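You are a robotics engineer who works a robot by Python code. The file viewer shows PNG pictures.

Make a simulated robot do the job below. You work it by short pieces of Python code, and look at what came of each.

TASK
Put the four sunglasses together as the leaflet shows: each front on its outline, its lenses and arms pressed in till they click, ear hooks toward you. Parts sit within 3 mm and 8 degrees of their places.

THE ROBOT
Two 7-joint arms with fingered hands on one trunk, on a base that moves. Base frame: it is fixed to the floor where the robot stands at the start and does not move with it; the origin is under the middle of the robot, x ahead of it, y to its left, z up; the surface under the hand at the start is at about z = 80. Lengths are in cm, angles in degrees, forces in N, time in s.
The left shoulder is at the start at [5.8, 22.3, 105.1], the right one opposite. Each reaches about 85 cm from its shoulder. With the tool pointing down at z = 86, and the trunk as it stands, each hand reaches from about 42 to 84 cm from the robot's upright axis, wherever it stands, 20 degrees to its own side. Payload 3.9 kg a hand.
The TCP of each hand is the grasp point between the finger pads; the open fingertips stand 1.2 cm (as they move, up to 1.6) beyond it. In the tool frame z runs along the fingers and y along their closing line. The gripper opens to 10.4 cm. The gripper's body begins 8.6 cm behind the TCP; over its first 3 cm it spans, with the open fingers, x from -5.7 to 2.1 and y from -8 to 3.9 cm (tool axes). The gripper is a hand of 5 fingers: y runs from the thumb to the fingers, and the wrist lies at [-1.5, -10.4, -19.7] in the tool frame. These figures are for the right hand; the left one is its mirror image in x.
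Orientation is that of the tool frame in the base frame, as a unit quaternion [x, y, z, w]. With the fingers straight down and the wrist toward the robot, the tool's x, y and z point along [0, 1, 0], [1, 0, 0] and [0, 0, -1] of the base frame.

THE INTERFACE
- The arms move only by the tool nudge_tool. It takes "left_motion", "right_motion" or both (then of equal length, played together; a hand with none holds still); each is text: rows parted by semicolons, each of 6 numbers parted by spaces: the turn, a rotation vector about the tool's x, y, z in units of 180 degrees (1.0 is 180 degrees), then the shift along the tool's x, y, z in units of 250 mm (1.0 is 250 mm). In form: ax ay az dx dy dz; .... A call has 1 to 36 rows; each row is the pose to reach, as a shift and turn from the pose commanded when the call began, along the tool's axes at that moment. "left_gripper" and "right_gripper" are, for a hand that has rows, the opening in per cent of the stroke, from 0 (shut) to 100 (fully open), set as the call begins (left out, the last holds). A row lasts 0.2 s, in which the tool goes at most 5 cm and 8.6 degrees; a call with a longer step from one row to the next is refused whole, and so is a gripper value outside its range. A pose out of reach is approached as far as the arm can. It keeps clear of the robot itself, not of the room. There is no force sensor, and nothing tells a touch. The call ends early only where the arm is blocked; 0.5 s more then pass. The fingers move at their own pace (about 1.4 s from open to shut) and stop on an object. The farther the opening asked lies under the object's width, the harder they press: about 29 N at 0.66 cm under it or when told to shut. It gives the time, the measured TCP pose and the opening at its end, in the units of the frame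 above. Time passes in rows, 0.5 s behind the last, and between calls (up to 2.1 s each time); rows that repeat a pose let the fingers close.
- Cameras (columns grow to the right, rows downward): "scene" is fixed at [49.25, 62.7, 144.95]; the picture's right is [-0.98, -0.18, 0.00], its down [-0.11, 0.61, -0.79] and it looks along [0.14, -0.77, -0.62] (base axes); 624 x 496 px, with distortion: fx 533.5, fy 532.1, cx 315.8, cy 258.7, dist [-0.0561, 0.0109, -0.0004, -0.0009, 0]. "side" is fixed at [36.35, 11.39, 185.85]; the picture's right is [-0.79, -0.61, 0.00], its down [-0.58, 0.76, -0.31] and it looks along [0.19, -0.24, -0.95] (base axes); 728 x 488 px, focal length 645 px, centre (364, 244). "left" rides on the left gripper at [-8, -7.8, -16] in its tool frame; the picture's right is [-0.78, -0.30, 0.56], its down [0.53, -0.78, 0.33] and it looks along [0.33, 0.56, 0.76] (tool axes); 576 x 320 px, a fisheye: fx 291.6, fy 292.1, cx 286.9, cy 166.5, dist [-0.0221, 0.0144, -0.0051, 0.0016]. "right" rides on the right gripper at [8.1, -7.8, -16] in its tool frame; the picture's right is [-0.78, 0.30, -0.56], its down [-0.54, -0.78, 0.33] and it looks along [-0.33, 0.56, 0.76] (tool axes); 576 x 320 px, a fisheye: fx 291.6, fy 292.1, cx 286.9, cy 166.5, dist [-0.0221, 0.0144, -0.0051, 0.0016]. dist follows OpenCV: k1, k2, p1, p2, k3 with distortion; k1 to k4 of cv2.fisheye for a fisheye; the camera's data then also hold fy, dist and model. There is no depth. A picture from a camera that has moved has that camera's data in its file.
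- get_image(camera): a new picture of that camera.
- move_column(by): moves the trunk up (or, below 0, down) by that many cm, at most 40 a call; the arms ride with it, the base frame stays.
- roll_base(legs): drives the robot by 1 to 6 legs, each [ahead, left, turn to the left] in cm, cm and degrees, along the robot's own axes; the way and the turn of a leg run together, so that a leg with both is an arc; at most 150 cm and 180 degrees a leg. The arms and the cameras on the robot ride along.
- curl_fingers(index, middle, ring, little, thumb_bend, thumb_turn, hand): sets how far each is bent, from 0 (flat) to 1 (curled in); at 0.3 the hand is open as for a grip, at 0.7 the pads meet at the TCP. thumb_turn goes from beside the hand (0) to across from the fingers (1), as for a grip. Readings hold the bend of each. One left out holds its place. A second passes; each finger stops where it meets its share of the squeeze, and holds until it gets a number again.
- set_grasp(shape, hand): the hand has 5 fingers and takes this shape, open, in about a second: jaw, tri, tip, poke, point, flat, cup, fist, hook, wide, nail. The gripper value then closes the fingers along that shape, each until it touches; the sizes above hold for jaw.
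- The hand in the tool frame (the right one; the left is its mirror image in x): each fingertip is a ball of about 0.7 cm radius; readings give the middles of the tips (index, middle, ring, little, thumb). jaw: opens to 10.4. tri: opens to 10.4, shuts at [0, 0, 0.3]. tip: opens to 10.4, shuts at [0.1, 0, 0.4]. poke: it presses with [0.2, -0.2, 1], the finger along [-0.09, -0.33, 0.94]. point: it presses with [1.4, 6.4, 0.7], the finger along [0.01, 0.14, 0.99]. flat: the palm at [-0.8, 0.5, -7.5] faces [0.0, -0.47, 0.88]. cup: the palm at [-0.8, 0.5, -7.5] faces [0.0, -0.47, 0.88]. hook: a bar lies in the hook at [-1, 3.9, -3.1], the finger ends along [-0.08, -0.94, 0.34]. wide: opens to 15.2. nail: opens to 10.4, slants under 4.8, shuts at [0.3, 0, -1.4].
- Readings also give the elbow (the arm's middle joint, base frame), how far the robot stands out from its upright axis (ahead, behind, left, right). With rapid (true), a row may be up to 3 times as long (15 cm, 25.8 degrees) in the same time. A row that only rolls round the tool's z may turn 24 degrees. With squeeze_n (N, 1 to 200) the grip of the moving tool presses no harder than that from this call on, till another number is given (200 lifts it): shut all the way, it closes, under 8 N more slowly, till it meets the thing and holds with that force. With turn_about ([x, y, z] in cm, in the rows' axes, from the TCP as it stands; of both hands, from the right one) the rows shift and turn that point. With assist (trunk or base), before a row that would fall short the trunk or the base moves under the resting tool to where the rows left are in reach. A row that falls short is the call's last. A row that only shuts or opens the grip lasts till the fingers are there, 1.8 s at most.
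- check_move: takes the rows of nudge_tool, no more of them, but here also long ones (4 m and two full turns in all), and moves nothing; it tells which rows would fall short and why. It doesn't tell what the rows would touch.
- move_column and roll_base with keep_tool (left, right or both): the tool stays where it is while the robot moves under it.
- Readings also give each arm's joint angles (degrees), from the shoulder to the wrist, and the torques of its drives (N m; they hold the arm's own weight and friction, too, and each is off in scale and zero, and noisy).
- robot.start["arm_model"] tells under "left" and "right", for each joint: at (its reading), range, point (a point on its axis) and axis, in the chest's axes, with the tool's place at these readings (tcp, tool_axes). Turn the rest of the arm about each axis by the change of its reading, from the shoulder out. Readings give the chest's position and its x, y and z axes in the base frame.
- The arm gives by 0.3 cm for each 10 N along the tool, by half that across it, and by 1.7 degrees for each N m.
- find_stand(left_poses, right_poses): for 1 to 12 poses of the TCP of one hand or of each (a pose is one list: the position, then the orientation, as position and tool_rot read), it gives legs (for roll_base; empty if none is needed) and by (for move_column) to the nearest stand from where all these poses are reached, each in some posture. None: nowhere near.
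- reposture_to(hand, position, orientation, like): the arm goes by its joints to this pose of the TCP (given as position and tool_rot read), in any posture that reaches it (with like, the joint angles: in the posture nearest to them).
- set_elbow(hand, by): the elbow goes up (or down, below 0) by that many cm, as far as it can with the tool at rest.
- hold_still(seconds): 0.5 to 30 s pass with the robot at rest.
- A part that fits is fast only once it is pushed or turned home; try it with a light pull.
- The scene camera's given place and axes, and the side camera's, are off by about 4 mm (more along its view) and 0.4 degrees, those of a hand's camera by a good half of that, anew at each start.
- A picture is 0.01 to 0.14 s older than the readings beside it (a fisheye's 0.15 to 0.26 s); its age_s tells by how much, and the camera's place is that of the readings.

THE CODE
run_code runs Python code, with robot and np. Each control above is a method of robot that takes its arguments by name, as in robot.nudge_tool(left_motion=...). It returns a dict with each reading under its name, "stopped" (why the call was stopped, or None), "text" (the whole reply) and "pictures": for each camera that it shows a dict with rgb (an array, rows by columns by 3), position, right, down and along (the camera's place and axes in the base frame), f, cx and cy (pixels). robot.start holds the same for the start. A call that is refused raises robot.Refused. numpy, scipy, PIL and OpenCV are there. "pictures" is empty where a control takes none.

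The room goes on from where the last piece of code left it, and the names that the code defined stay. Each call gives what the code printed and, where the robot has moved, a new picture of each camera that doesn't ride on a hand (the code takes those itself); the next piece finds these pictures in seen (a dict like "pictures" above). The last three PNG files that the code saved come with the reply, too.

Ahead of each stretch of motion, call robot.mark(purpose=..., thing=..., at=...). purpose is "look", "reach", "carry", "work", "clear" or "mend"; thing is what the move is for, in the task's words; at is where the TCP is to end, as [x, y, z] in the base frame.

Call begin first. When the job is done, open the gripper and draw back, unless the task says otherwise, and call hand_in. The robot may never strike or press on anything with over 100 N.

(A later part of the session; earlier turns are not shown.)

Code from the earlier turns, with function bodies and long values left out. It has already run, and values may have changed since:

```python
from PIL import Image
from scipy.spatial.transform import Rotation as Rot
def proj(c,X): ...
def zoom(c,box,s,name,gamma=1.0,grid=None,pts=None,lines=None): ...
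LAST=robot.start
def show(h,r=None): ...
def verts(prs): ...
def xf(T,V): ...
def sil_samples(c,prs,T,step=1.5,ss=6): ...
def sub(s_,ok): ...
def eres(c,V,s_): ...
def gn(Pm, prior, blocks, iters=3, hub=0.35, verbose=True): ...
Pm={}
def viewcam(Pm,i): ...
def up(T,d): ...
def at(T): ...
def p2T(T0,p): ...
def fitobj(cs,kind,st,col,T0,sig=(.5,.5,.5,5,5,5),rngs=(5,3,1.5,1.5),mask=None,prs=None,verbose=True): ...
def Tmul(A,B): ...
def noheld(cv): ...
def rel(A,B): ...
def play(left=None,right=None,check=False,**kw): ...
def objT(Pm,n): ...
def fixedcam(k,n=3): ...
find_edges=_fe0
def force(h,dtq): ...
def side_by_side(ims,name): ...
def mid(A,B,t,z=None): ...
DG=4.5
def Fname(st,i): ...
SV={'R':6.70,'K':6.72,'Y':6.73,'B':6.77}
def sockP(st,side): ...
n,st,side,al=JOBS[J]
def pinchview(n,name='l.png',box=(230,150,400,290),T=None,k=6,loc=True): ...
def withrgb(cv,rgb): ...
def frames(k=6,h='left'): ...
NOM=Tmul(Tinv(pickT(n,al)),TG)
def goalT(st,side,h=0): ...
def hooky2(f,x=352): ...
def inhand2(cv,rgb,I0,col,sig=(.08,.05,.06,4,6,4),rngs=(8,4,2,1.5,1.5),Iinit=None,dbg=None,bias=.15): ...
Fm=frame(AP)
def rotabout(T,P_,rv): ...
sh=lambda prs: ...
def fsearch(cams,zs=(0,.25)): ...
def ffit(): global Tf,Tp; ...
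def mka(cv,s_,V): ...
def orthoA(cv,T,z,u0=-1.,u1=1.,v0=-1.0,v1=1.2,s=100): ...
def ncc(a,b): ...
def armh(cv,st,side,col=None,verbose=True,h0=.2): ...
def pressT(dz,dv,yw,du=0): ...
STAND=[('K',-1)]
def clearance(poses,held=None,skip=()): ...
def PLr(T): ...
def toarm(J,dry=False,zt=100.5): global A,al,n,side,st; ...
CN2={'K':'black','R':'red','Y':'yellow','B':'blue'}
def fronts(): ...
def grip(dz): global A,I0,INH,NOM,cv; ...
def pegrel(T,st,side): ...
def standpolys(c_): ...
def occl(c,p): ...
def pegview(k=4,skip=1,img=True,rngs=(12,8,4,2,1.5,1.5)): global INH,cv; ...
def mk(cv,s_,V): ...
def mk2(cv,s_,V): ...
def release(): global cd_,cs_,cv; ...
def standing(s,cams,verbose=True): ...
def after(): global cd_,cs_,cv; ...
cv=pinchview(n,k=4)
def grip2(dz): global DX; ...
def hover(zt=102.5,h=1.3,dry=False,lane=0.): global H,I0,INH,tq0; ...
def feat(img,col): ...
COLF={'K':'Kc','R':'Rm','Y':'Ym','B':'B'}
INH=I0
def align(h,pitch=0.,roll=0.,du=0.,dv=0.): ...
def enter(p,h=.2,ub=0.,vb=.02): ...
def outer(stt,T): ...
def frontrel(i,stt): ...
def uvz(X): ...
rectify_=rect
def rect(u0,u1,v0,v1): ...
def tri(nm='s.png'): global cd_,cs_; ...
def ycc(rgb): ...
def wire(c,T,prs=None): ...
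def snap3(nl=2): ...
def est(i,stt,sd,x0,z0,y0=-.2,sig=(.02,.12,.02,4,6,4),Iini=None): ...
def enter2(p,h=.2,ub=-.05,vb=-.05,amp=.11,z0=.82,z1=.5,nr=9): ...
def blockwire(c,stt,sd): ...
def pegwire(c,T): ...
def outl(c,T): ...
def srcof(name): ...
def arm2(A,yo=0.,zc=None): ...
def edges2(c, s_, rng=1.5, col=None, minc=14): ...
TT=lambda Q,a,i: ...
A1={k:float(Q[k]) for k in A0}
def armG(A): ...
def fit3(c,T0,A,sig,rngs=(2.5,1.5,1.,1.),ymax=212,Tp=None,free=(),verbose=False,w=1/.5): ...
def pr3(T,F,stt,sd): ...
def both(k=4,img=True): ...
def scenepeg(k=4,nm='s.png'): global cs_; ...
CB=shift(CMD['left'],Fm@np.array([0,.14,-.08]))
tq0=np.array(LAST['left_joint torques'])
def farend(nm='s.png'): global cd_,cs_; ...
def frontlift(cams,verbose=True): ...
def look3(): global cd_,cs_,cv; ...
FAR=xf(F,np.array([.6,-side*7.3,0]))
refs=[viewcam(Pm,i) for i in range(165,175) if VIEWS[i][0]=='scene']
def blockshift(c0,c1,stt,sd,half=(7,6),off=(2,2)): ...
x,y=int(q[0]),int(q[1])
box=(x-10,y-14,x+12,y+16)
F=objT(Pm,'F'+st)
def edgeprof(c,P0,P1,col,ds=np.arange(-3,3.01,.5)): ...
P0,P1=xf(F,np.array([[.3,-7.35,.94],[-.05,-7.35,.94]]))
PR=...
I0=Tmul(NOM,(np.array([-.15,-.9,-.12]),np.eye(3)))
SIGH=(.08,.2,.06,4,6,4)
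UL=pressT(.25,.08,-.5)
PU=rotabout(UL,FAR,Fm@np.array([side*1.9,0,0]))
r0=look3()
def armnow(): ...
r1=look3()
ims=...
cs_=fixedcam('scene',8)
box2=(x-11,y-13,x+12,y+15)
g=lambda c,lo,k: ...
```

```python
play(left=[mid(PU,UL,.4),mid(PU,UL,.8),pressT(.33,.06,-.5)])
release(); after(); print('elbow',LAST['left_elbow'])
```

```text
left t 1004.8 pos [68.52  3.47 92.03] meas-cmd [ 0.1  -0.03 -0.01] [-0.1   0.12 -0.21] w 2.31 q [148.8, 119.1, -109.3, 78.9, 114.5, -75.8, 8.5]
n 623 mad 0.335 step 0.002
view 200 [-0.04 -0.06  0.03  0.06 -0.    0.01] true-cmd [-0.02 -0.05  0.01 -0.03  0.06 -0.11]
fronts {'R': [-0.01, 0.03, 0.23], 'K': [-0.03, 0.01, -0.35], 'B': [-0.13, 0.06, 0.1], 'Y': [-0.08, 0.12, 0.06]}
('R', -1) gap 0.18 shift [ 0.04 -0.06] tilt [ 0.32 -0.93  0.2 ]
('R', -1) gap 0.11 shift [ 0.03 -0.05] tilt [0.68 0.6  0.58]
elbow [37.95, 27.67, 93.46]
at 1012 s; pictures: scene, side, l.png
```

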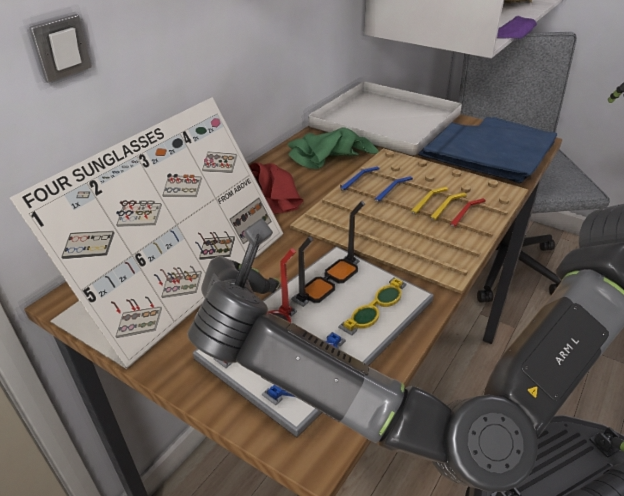

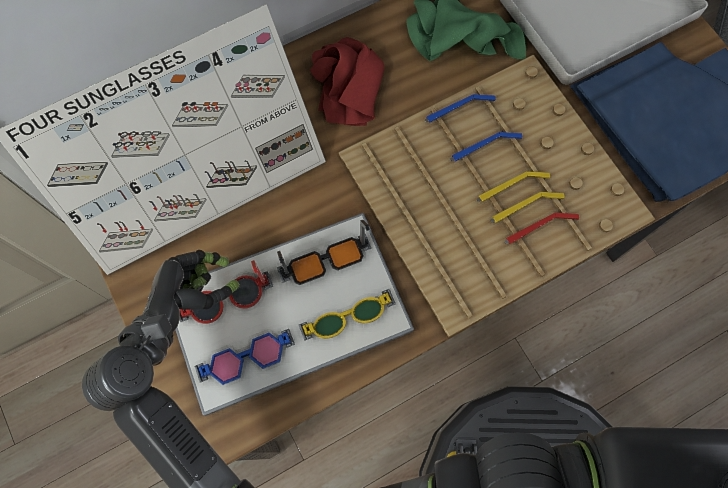

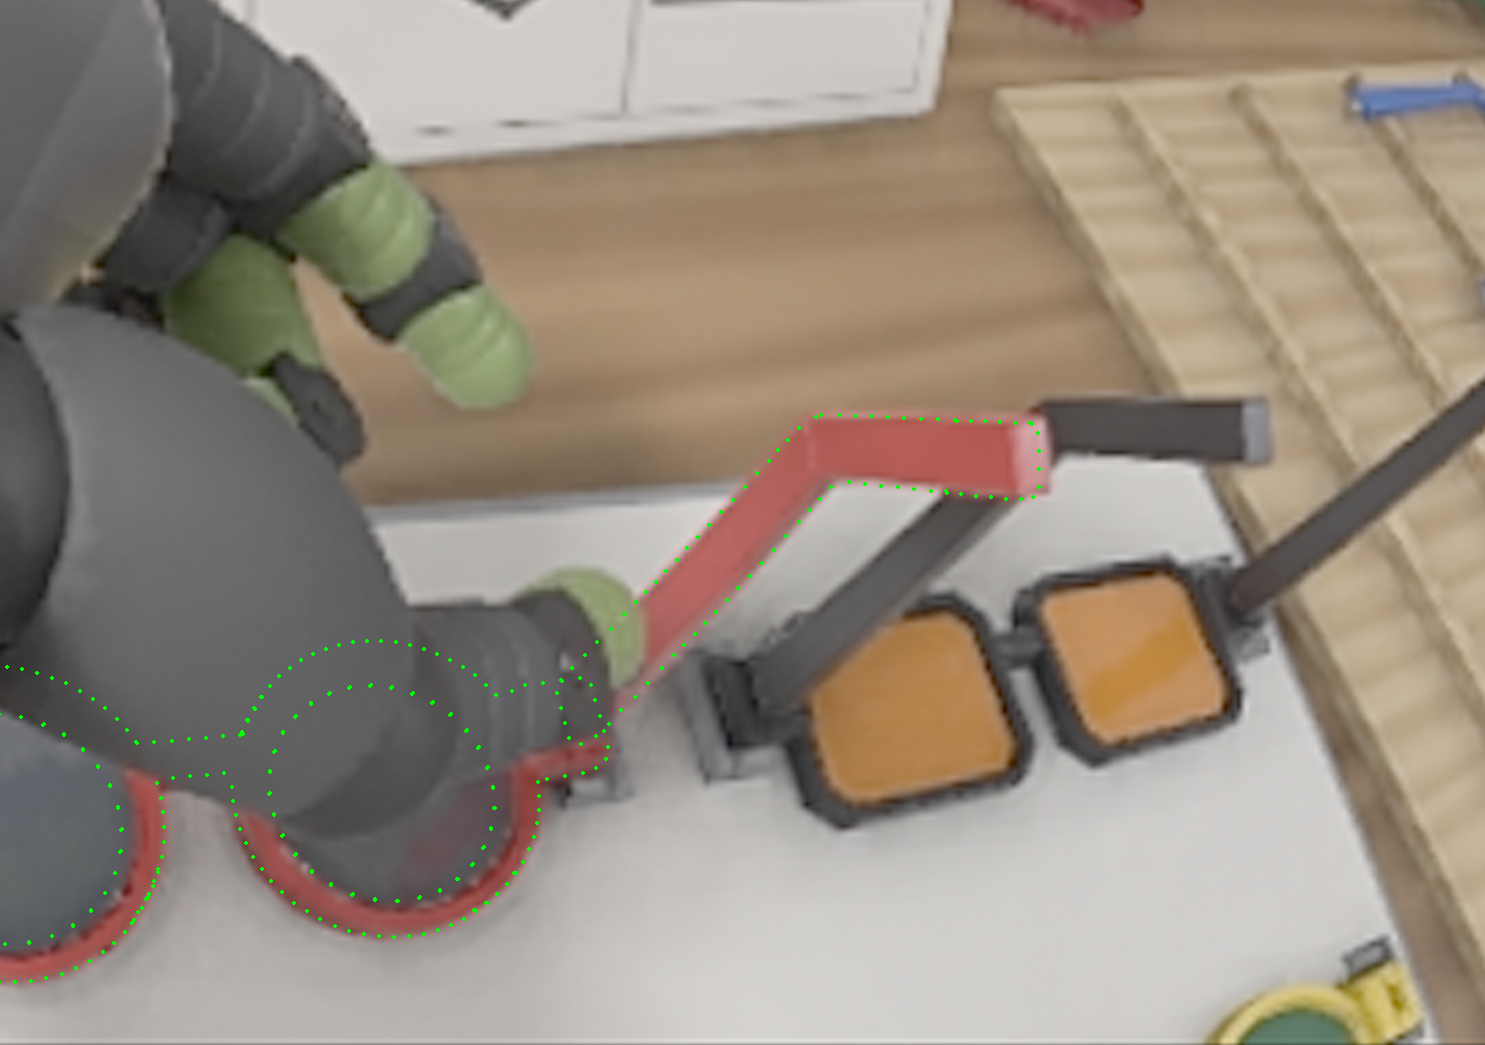

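```python
toarm(3)
cv=pinchview(n,k=4); ids=fronts()
```

```text
23 rows, clearance (2.4, 2)
left t 1019.1 pos [ 35.71 -35.3   82.16] meas-cmd [-0.04 -0.14 -0.11] [ 0.    0.25 -0.03] w 2.31 q [119.3, 0.4, -126.3, 95.9, 86.0, -106.4, 103.4]
elbow [37.28, -23.25, 114.29]
n 744 mad 0.239 step 0.002
view 201 [-0.02  0.05  0.12 -0.09  0.11  0.03] true-cmd [-0.04 -0.07  0.06 -0.11  0.34 -0.03]
tips in arm frame [[1.86, -4.6, -0.07], [-2.03, -4.52, -0.15]]
fronts {'R': [-0.01, -0.03, 0.41], 'K': [-0.02, -0.05, -0.25], 'B': [0.03, -0.02, -0.06], 'Y': [-0.02, 0.0, -0.31]}
at 1026 s; pictures: scene, side, l.png
```

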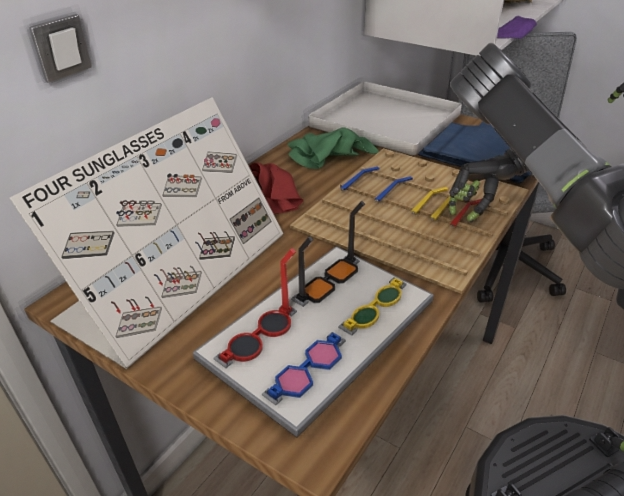

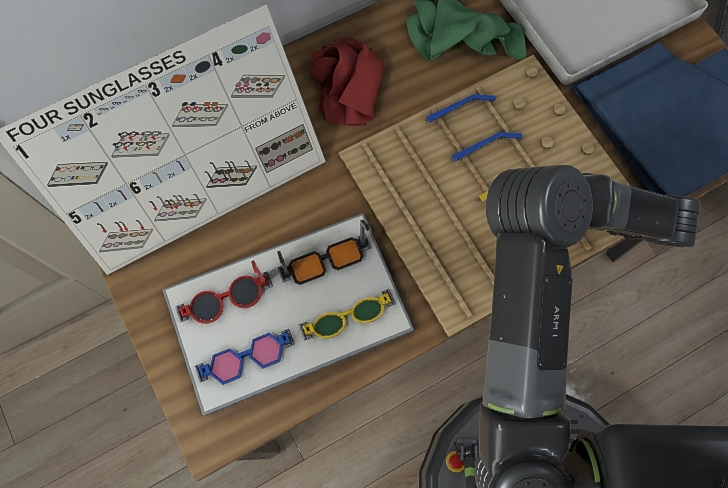

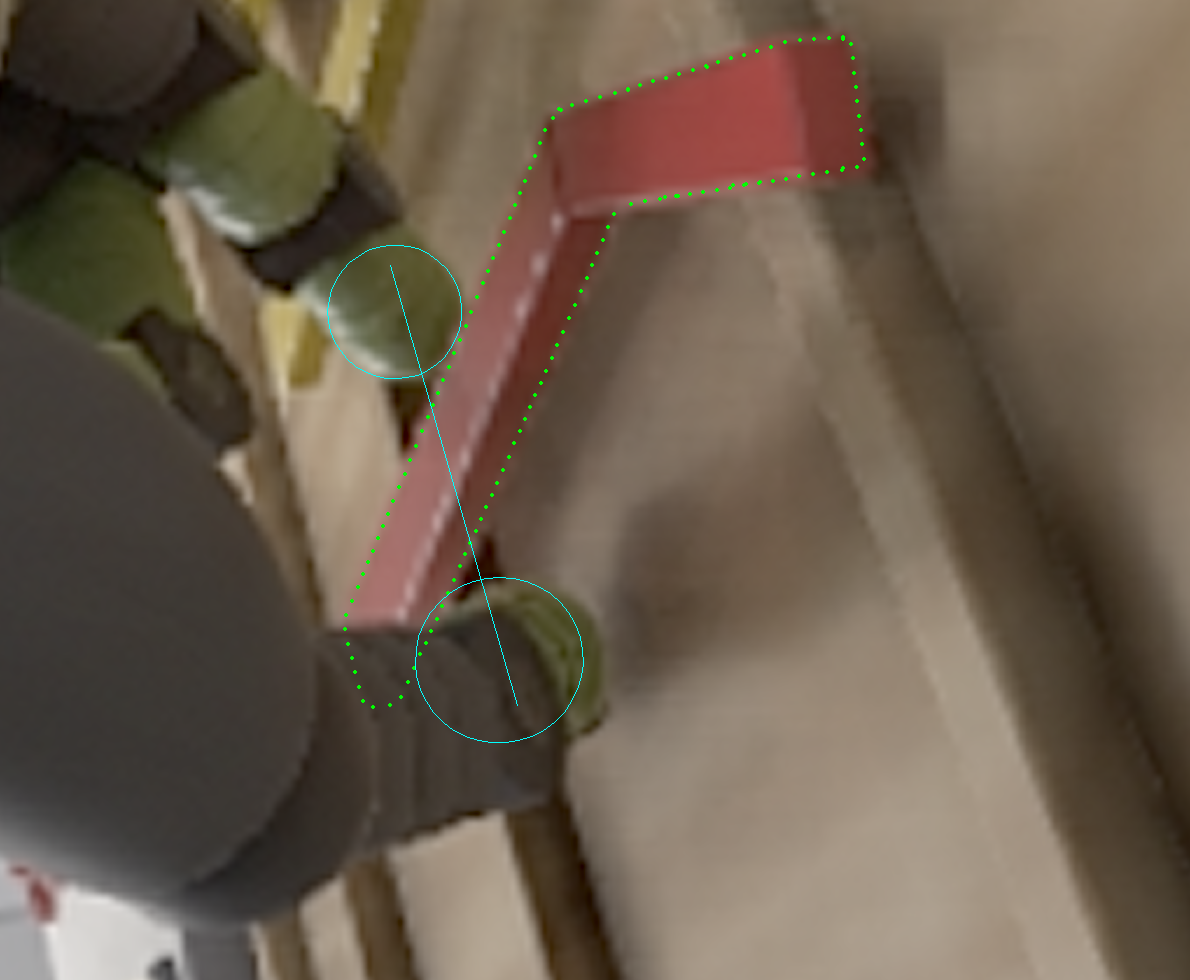

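```python
cs_=fixedcam('scene',6); cd_=fixedcam('side',6)
def stand3(s,cams,verbose=True):
    G=up(goalT(*s),.2); Q={j:0. for j in range(6)}; pr={j:(0,(.03,.4,.03,.6,1.5,.6)[j]) for j in range(6)}; prs=armG(A1); V=verts(prs)
    Tq=lambda Q:p2T(G,np.array([Q[j] for j in range(6)]))
    for rng in(2,1.5,1,1):
        B=[]
        for c in cams:
            s_=sil_samples(c,prs,Tq(Q),step=.7); s_=sub(s_,V[s_['a'],1]<2.5); s_=edges2(c,s_,rng,minc=9)
            B.append((list(range(6)),lambda Q,s_=s_,c=c:eres(c,xf(Tq(Q),V),s_),2.))
        sd=gn(Q,pr,B,iters=3,hub=.35,verbose=False)
    r=rel(Tq(Q),G); print(s,'z',round(.2-r[1],2),'+-',round(sd[1],2),'shift',r[[0,2]],'tilt',r[3:]); return Tq(Q)
ims=[]
for s_ in STAND:
    T_=stand3(s_,[cs_,cd_]); q=proj(cs_,sockP(*s_)[None])[0]; x,y=int(q[0]),int(q[1]); ims.append(zoom(cs_,(x-10,y-72,x+22,y+10),12,None,.6,pts=sil_samples(cs_,armG(A1),T_,step=3)['p']))
side_by_side(ims,'s.png')
im=Image.new('RGB',(1440,480)); k=0
for s_,sd,cams in [('R',-1,[viewcam(Pm,170),viewcam(Pm,171)])]+[(a,b,[cs_,cd_]) for a,b in(('R',1),('Y',-1),('Y',1),('B',-1),('B',1))]:
    Ta=objT(Pm,Fname(s_,171) if k==0 else 'F'+s_)
    for j,c in enumerate(cams): im.paste(rectify_(c,(xf(Ta,np.array([.61,sd*SV[s_],.94])),Ta[1]),(-1,1),(-1,1),0,s=120),(240*k,240*j))
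    k+=1
im.save('d.png')
```

```text
('K', -1) z 0.3 +- 0.04 shift [-0.05  0.  ] tilt [-0.37  1.41  0.38]
('K', 1) z 0.35 +- 0.04 shift [-0.01 -0.  ] tilt [-0.24  1.58 -0.02]
('R', -1) z 0.2 +- 0.04 shift [ 0.01 -0.03] tilt [ 0.22 -0.65  0.42]
at 1034 s; pictures: s.png, d.png
```

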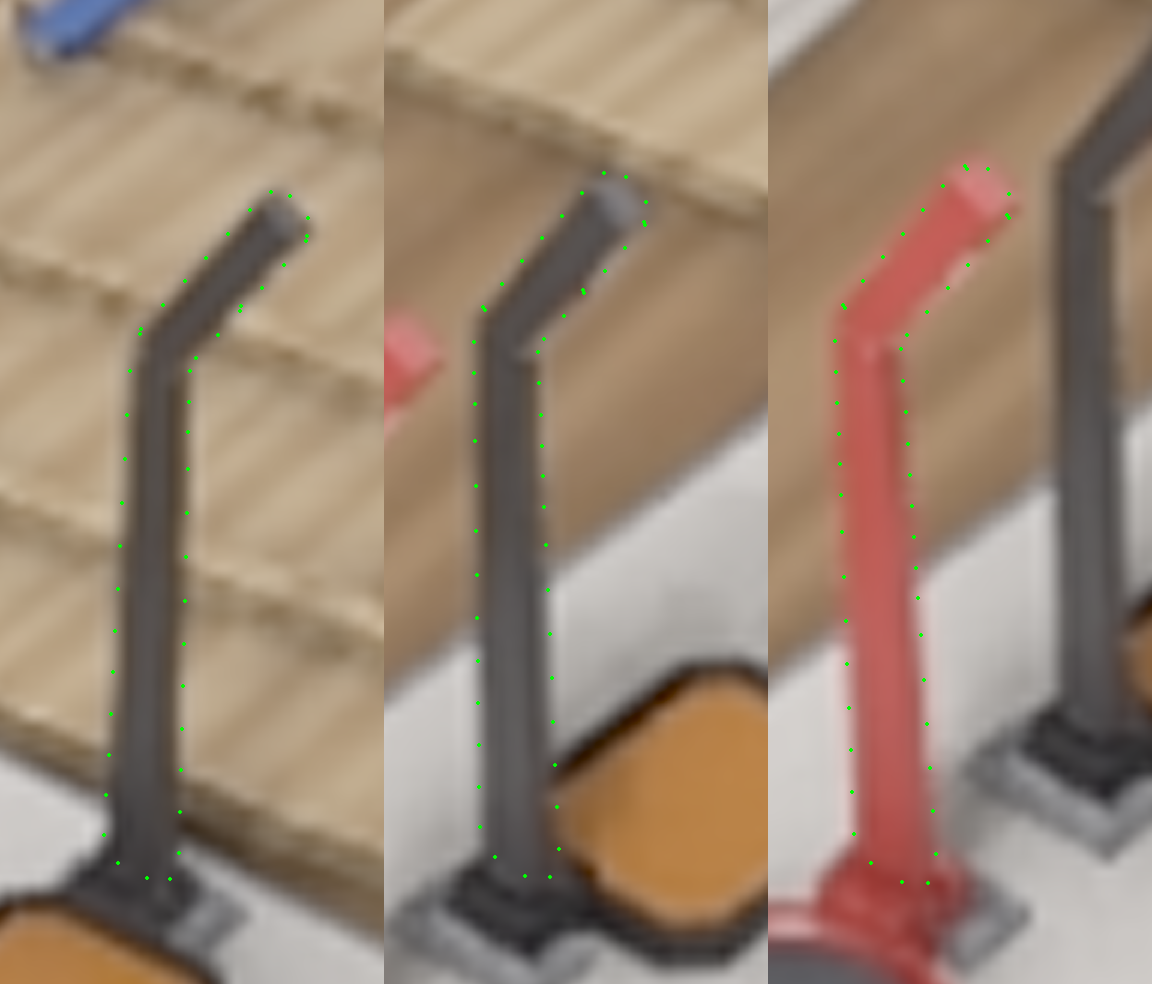

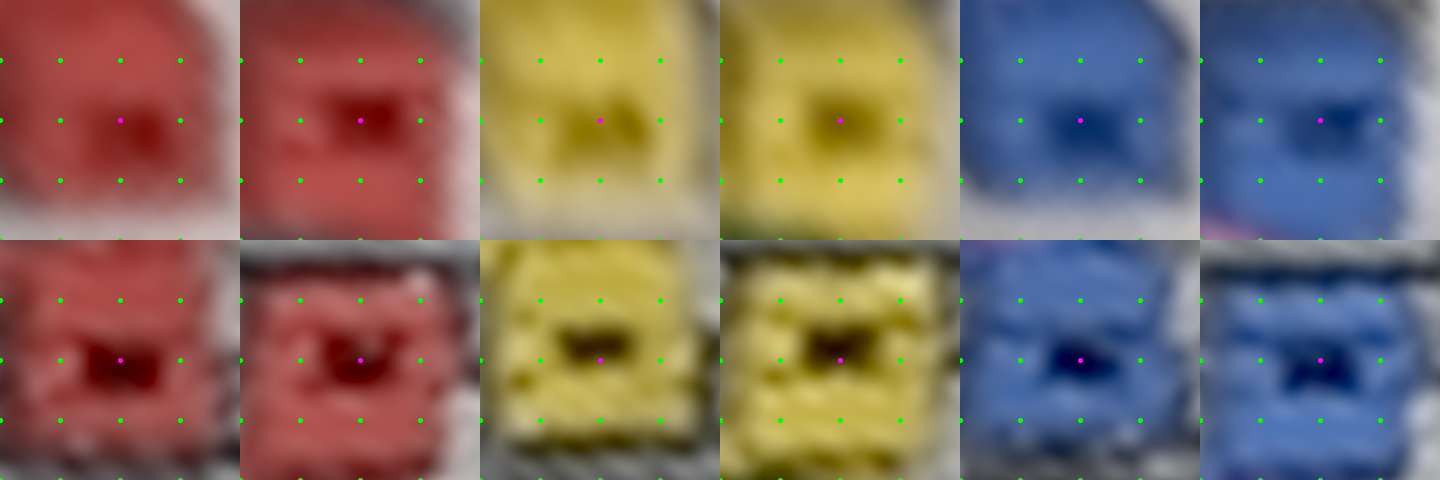

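```python
ims=[]
for i in(197,194,200):
    c=viewcam(Pm,i); q=proj(c,sockP('K',1)[None])[0]; x,y=int(q[0]),int(q[1]); box=(x-16,y-20,x+16,y+20); g_=np.dstack([np.clip((ycc(c['rgb'])[0]-5)*3.5,0,255)]*3)
    Tk,sk,r=fit3(noheld(c),up(goalT('K',1),.2),A1,(.04,.3,.04,1,2,1),ymax=400,verbose=False); print(i,pegrel(Tk,'K',1),rel(Tk,goalT('K',1))[3:])
    sh=[proj(c,xf(Tk,np.array([[-.587,DG,-.21],[.587,DG,-.21],[.587,DG,.21],[-.587,DG,.21],[-.587,DG,-.21]])))]
    im=Image.new('RGB',(448,1120)); im.paste(zoom(g_,box,14,None,1,lines=blockwire(c,'K',1)+sh),(0,0)); im.paste(zoom(g_,box,14,None,1),(0,560)); ims.append(im)
side_by_side(ims,'l.png')
c=viewcam(Pm,200); Tr,sk,r=fit3(noheld(c),up(goalT('R',-1),.2),A1,(.04,.3,.04,1,2,1),ymax=240,verbose=False); print('red',pegrel(Tr,'R',-1),rel(Tr,goalT('R',-1))[3:])
```

```text
197 [-0.11  0.05  0.08] [1.1  0.32 1.16]
194 [-0.09  0.02  0.08] [0.92 0.66 0.98]
200 [-0.05  0.1   0.1 ] [0.86 0.12 0.68]
red [-0.03  0.12  0.07] [ 1.18 -2.11  0.56]
at 1034 s; pictures: l.png
```

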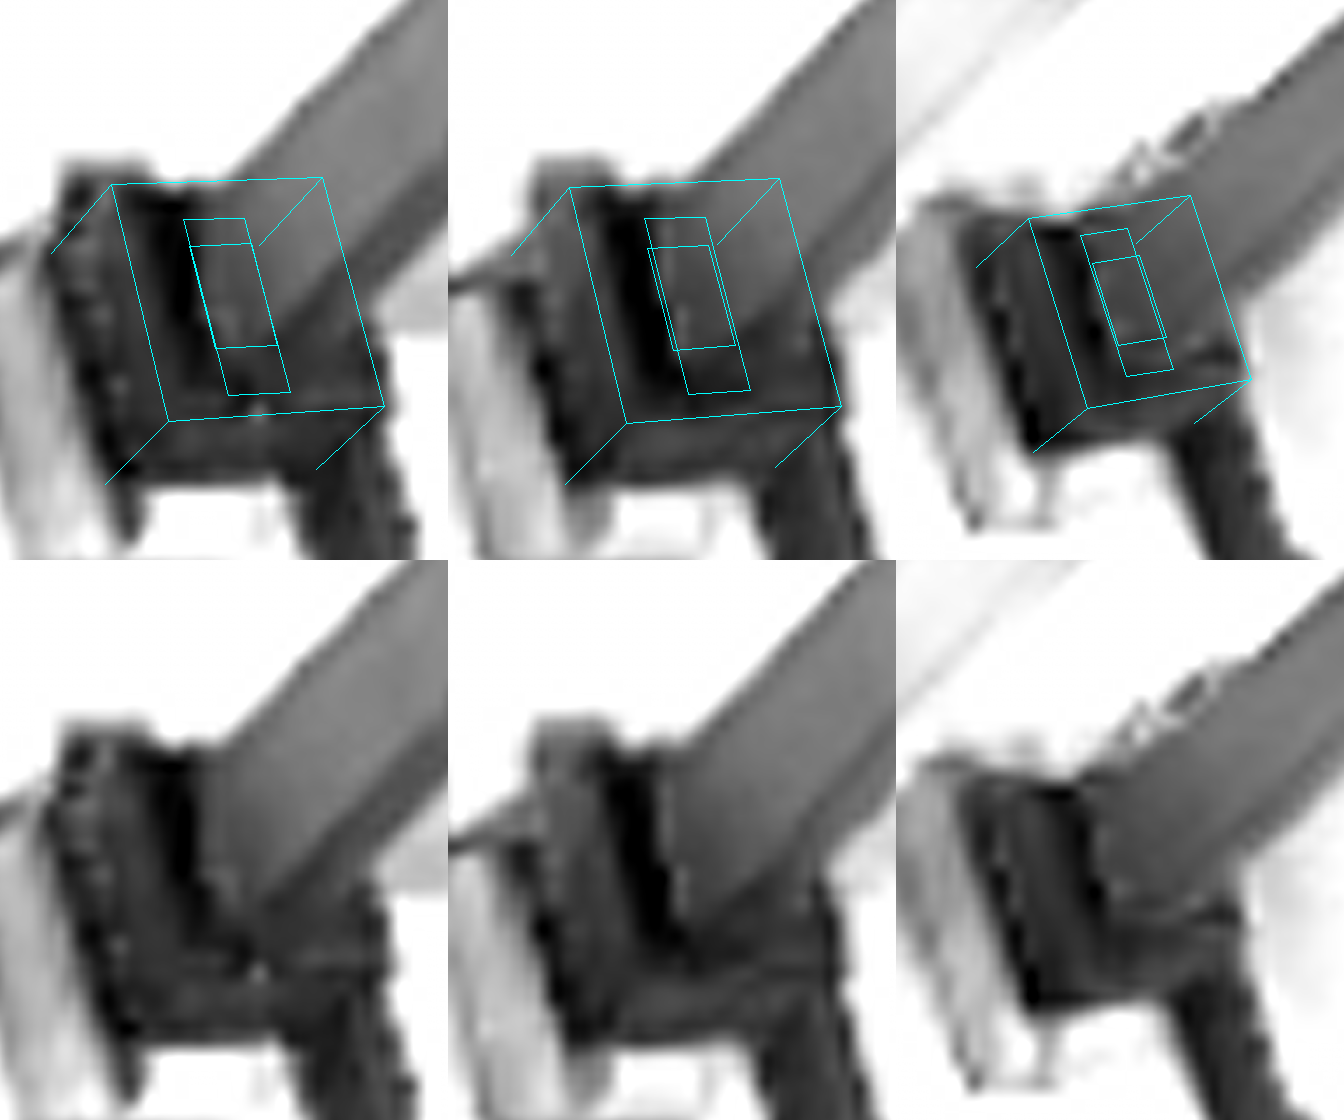

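```python
print(srcof('grip')); print(srcof('clearance')); print(srcof('pickT'))
cv=viewcam(Pm,201)
I=grip2(-.1)
hover(zt=103,lane=-3,dry=True)
```

```text
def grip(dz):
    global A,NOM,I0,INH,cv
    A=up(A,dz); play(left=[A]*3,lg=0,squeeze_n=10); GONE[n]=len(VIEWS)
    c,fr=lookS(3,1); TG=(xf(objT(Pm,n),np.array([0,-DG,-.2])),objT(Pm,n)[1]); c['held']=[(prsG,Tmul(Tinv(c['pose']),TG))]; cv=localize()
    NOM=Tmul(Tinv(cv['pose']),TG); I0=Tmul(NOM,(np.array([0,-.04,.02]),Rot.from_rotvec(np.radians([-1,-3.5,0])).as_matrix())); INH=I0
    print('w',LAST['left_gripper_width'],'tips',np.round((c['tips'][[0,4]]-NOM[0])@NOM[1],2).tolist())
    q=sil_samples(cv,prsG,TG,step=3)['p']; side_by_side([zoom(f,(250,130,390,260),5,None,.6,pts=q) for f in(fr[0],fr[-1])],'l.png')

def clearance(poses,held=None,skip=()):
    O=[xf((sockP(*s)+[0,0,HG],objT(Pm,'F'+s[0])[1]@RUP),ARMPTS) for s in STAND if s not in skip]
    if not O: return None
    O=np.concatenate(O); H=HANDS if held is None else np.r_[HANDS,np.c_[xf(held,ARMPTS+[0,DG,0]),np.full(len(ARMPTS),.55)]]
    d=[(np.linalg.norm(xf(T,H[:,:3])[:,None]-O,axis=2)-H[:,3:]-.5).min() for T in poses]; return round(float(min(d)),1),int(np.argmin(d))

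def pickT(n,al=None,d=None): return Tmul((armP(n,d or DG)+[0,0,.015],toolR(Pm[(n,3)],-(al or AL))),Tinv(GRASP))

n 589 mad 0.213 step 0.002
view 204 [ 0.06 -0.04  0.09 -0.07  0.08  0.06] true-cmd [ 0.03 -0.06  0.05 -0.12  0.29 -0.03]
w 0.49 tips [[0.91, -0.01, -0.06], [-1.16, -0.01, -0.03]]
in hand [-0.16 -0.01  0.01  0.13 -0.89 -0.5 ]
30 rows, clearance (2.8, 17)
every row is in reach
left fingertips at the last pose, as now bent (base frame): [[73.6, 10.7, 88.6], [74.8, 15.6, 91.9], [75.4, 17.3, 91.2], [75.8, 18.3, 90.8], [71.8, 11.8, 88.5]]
at 1042 s; pictures: scene, side, l.png
```

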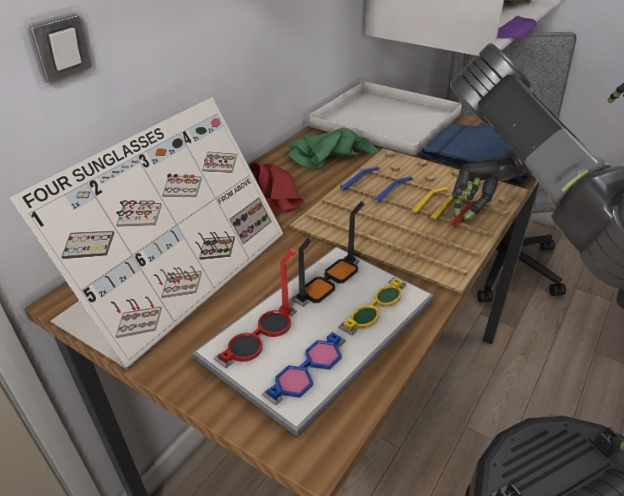

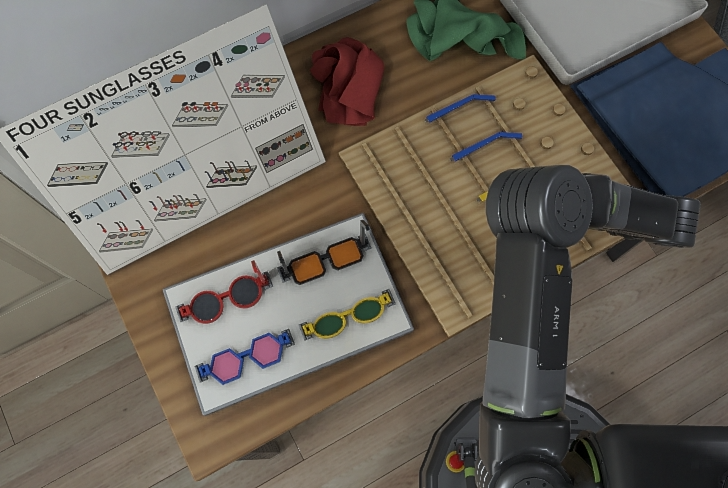

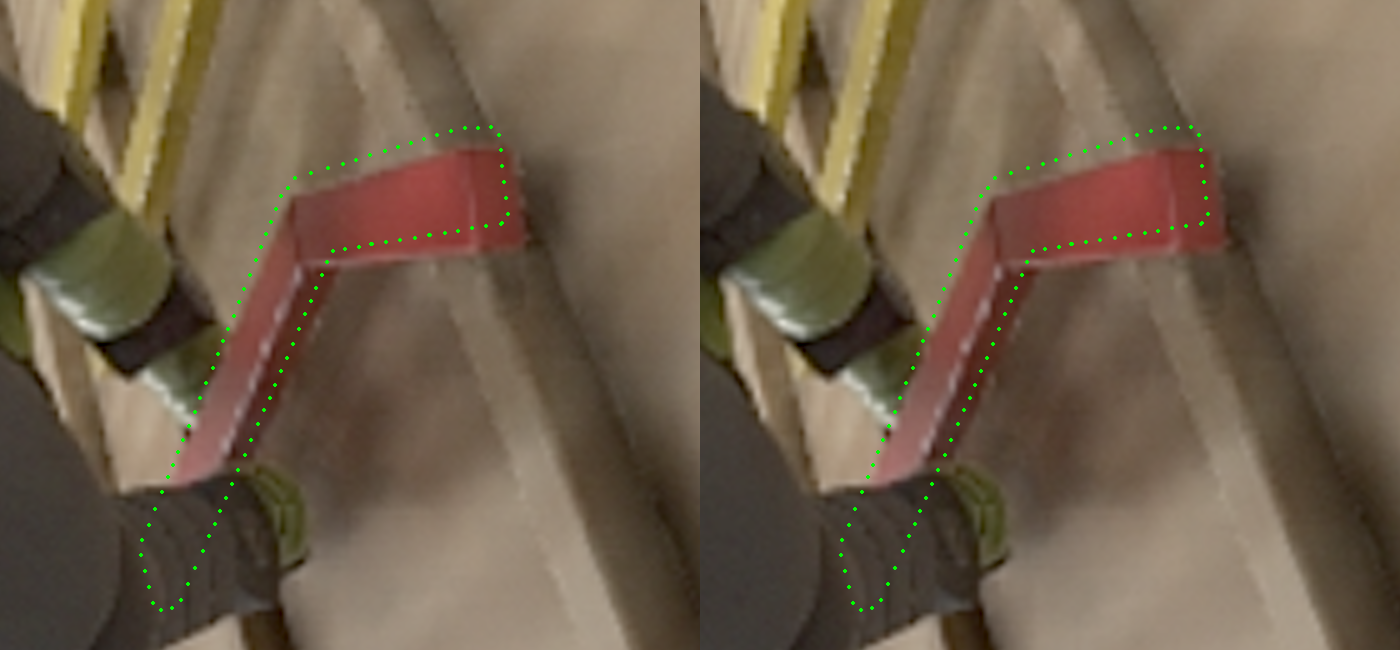

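```python
SIGH=(.06,.06,.04,4,6,4); hover(zt=103,lane=-3,h=1.25); p=both()
def sidecheck(nm='d.png'):
    global cd_,cs_
    for k in range(4):
        a=hooky2(frames(1)[0]); cd_=fixedcam('side',2); cs_=fixedcam('scene',2); fr=frames(2); b=hooky2(fr[-1])
        if abs(a-b)<.6: break
    rgb=np.mean([f['rgb'] for f in fr],0); I=inhand2(cv,rgb,(I0[0],INH[1]),COLF[st],sig=SIGH,rngs=(12,8,4,2,1.5,1.5)); T=Tmul(cv['pose'],I); print('hook',round(a,1),round(b,1),pegrel(T,st,side),rel(T,goalT(st,side))[3:])
    g=np.dstack([np.clip((ycc(cd_['rgb'])[0]-15)*1.7,0,255)]*3); q=proj(cd_,sockP(st,side)[None]+[0,0,7])[0]; x,y=int(q[0]),int(q[1]); box=(x-14,y-18,x+15,y+20)
    side_by_side([zoom(g,box,24,None,1,lines=outl(cd_,T)+blockwire(cd_,st,side)),zoom(cd_,box,24,None,.7)],nm)
    q=proj(cs_,sockP(st,side)[None])[0]; x,y=int(q[0]),int(q[1]); box=(x-10,y-18,x+12,y+10); g=np.dstack([np.clip((ycc(cs_['rgb'])[0]-15)*2.0,0,255)]*3)
    side_by_side([zoom(g,box,22,None,1,lines=blockwire(cs_,st,side)+pegwire(cs_,T)),zoom(g,box,22,None,1),zoom(cs_,box,22,None,.7)],'s.png'); return T
Tn=sidecheck()
```

```text
30 rows, clearance (2.8, 17)
left t 1050.4 pos [72.92 11.28 88.76] meas-cmd [-0.08 -0.24 -0.03] [-0.05  0.07 -0.01] w 0.56 q [150.3, 111.9, -110.5, 54.4, 114.8, -83.6, -12.2]
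elbow [40.84, 26.38, 96.26]
n 683 mad 0.287 step 0.002
view 205 [ 0.03 -0.01 -0.14 -0.01  0.03 -0.06] true-cmd [-0.03 -0.22 -0.11 -0.07  0.05 -0.03]
hook [164.8, 164.8, 164.8, 164.8] inh [-0.11 -0.08 -0.03 -0.07 -1.63  0.43] PEG u,v / shoulder z [ 0.07 -0.19  1.24] tilt [ 0.16 -0.1   0.43] F [-0. -0. -0.]
new [ 0.11 -0.18  1.14] [ 0.34 -0.4   0.58] front [ 0.04 -0.01  0.  ]
hook 168.8 168.8 [ 0.21 -0.17  1.27] [ 0.2   1.85 -1.04]
at 1059 s; pictures: scene, side, l.png, d.png, s.png
```

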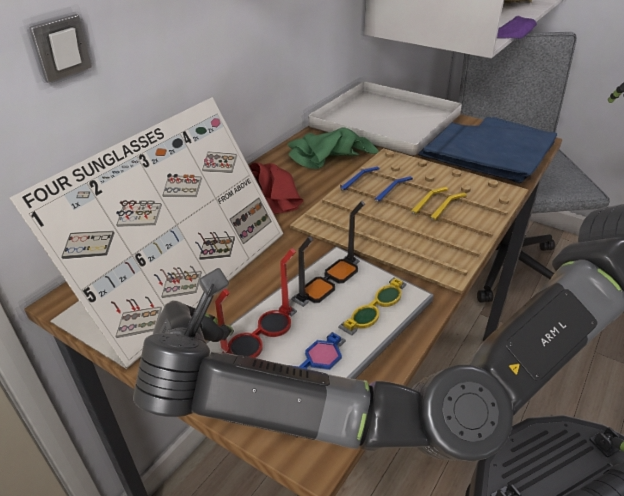

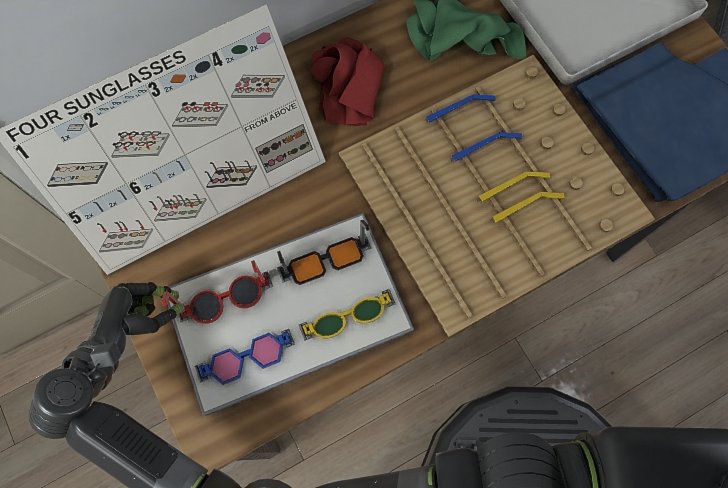

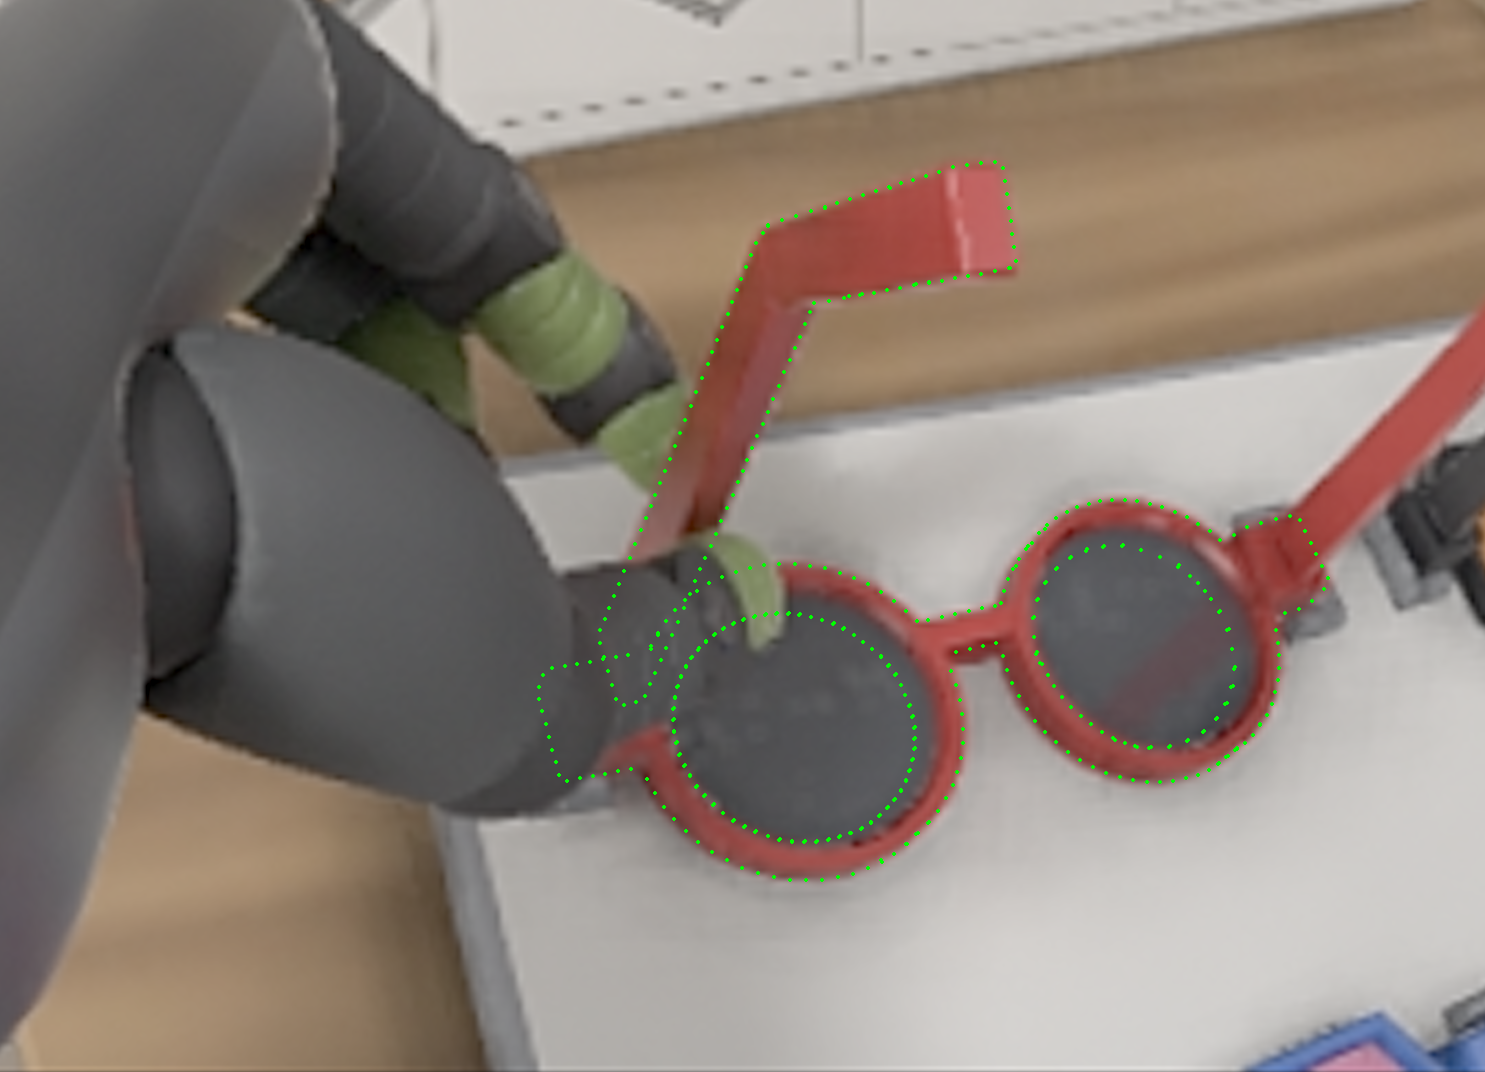

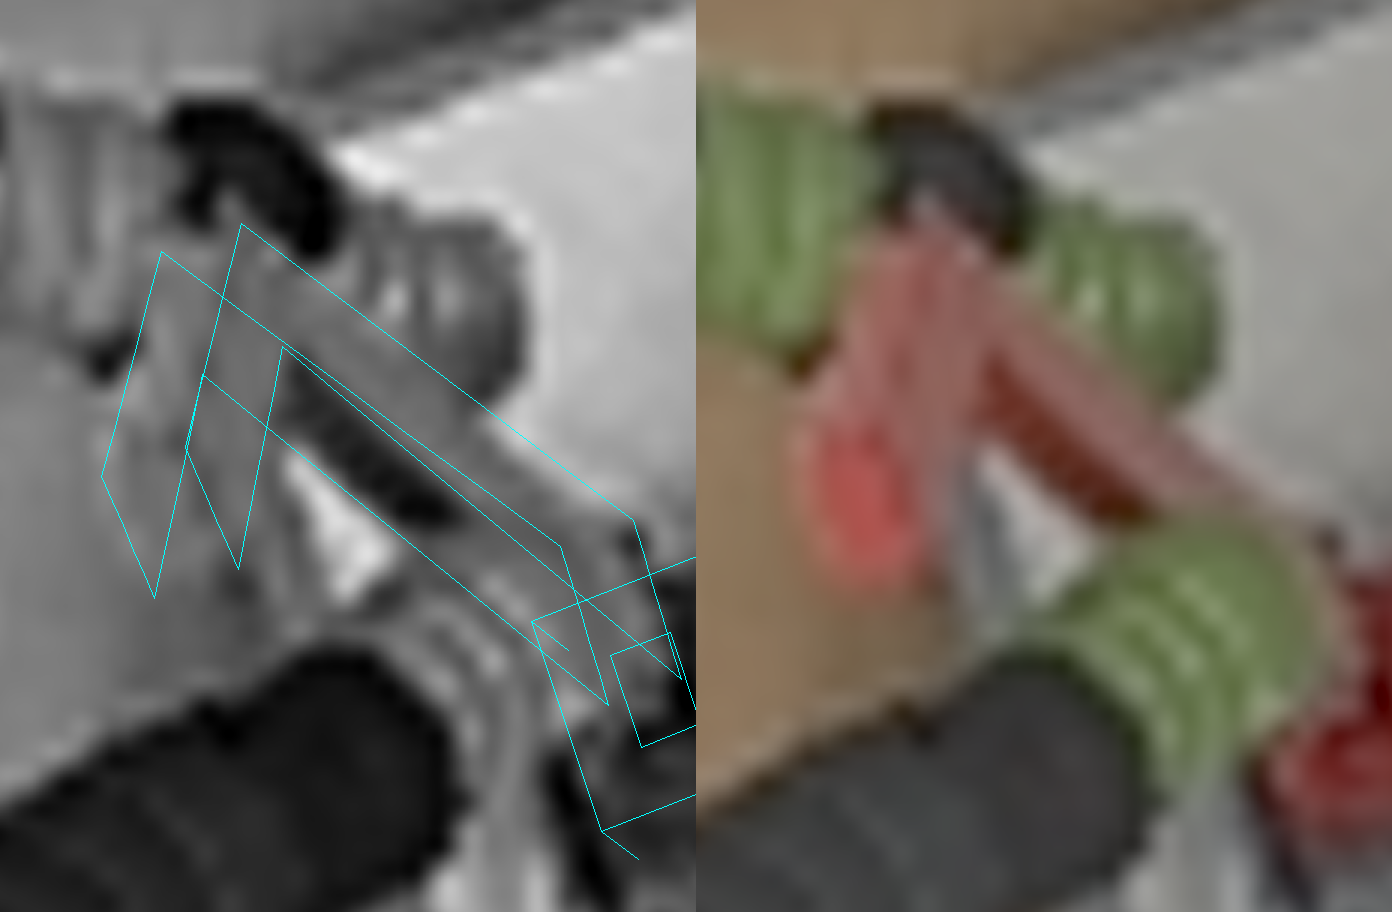

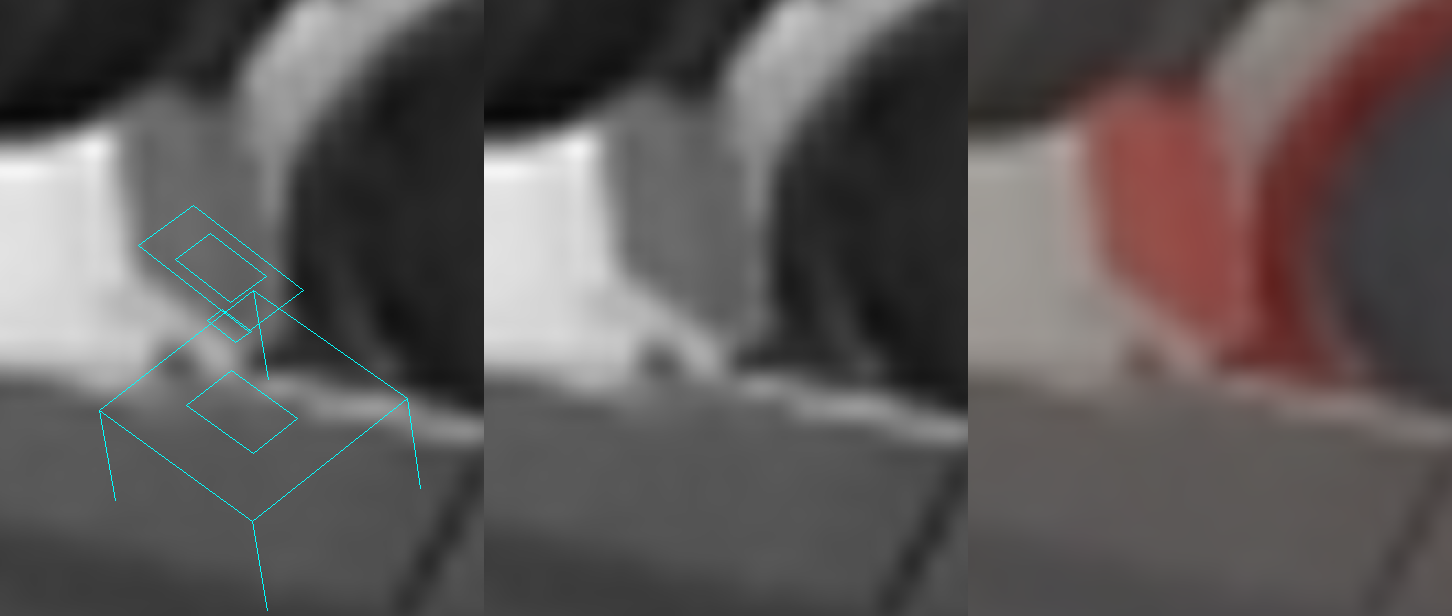

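```python
def joint(cl,cs,cd,T0,dbg=None,low=True,ycut=-1.6):
    prs=armG(A1); V=verts(prs); Q={j:0. for j in range(6)}; pr={j:(0,(.15,.15,.12,3,4,3)[j]) for j in range(6)}
    for k,s_ in(('lx',.03),('ly',.03),('lz',.25),('sx',.15),('sy',.15),('dx',.15),('dy',.15),('bs',.3),('bd',.3),('bl',.15)): Q[k]=0.; pr[k]=(0,s_)
    Tq=lambda Q:p2T(T0,np.array([Q[j] for j in range(6)])); los=T0[0]-cl['position']; los/=np.linalg.norm(los); e1=np.cross(los,[0,0,1.]); e1/=np.linalg.norm(e1); e2=np.cross(los,e1)
    off=lambda Q:Q['lx']*e1+Q['ly']*e2+Q['lz']*los
    for rng in(2.5,1.5,1.25,1.25):
        T=Tq(Q); Tl=(T[0]+off(Q),T[1]); sl=sil_samples(cl,prs,Tl,step=1.); sl=edges2(cl,sub(sl,sl['p'][:,1]<212),rng,minc=9)
        B=[(list(range(6))+['lx','ly','lz','bl'],lambda Q:eres(cl,xf(Tq(Q),V)+off(Q),sl)-Q['bl'],1/.7)]; SS=[]
        for c,kx,ky,kb in((cs,'sx','sy','bs'),(cd,'dx','dy','bd')):
            s_=sil_samples(c,prs,T,step=.6); yy=V[s_['a'],1]*(1-s_['t'])+V[s_['b'],1]*s_['t']; ok=yy<ycut
            s1=find_edges(c,sub(s_,ok),COLF[st],rng,ming=3); parts=[(s1,kb)]
            if c is cs and low: parts.append((edges2(c,sub(s_,(yy>2.9)&(s_['n'][:,0]<.2)),rng,minc=9),None))
            for s2,b_ in parts:
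                if len(s2['p'])>3: B.append((list(range(6))+[kx,ky,kb],lambda Q,c=c,s2=s2,kx=kx,ky=ky,b_=b_:eres(c,xf(Tq(Q),V),s2)-s2['n']@np.array([Q[kx],Q[ky]])-(Q[b_] if b_ else 0),1/.6))
            SS.append(np.concatenate([s2['e'] for s2,_ in parts]))
        sd=gn(Q,pr,B,iters=3,hub=max(.4,rng/3),verbose=False)
    T=Tq(Q); print('joint',pr3(T,objT(Pm,'F'+st),st,side),rel(T,goalT(st,side))[3:],{k:round(float(Q[k]),2) for k in Q if isinstance(k,str)},[len(b[1](Q)) for b in B],[round(float(np.median(abs(b[1](Q)))),2) for b in B])
    if dbg:
        ims=[]
        for c,e,(a,b) in zip((cs,cd),SS,((18,45),(22,45))):
            q=proj(c,T[0][None]+[0,0,1.5])[0]; x,y=int(q[0]),int(q[1]); ims.append(zoom(c,(x-a,y-b,x+a+6,y+b-8),13,None,.7,pts=e,lines=outl(c,T)))
        side_by_side(ims,dbg)
    return T
def snap():
    for k in range(5):
        a=frames(1); d=fixedcam('side',2); s=fixedcam('scene',2); b=frames(2); hy=[hooky2(x) for x in a+b]
        if np.ptp(hy)<.6: break
    cl=noheld(withrgb(cv,np.mean([f['rgb'] for f in a+b],0))); I=inhand2(cv,cl['rgb'],(I0[0],INH[1]),COLF[st],sig=SIGH,rngs=(12,8,4,2,1.5,1.5)); T=Tmul(cv['pose'],I)
    print('hook',np.round(hy,1),'left only',pr3(T,objT(Pm,'F'+st),st,side),rel(T,goalT(st,side))[3:]); return cl,s,d,T
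sn=snap(); Tj=joint(*sn,dbg='s.png'); joint(*sn,low=False);
```

```text
hook [170. 170. 170.] left only [ 0.17 -0.12  1.25] [ 0.5   0.22 -1.14]
joint [ 0.12 -0.03  1.24] [ 1.07  0.49 -0.39] {'lx': 0.02, 'ly': 0.03, 'lz': 0.2, 'sx': -0.11, 'sy': -0.05, 'dx': 0.01, 'dy': -0.04, 'bs': -0.14, 'bd': 0.24, 'bl': 0.04} [205, 130, 17, 70] [0.3, 0.08, 0.21, 0.21]
joint [ 0.16 -0.11  1.26] [ 0.58 -0.1  -0.64] {'lx': 0.02, 'ly': 0.03, 'lz': 0.19, 'sx': -0.1, 'sy': -0.08, 'dx': 0.03, 'dy': -0.03, 'bs': -0.15, 'bd': 0.16, 'bl': 0.04} [207, 137, 71] [0.28, 0.11, 0.22]
at 1064 s; pictures: s.png
```

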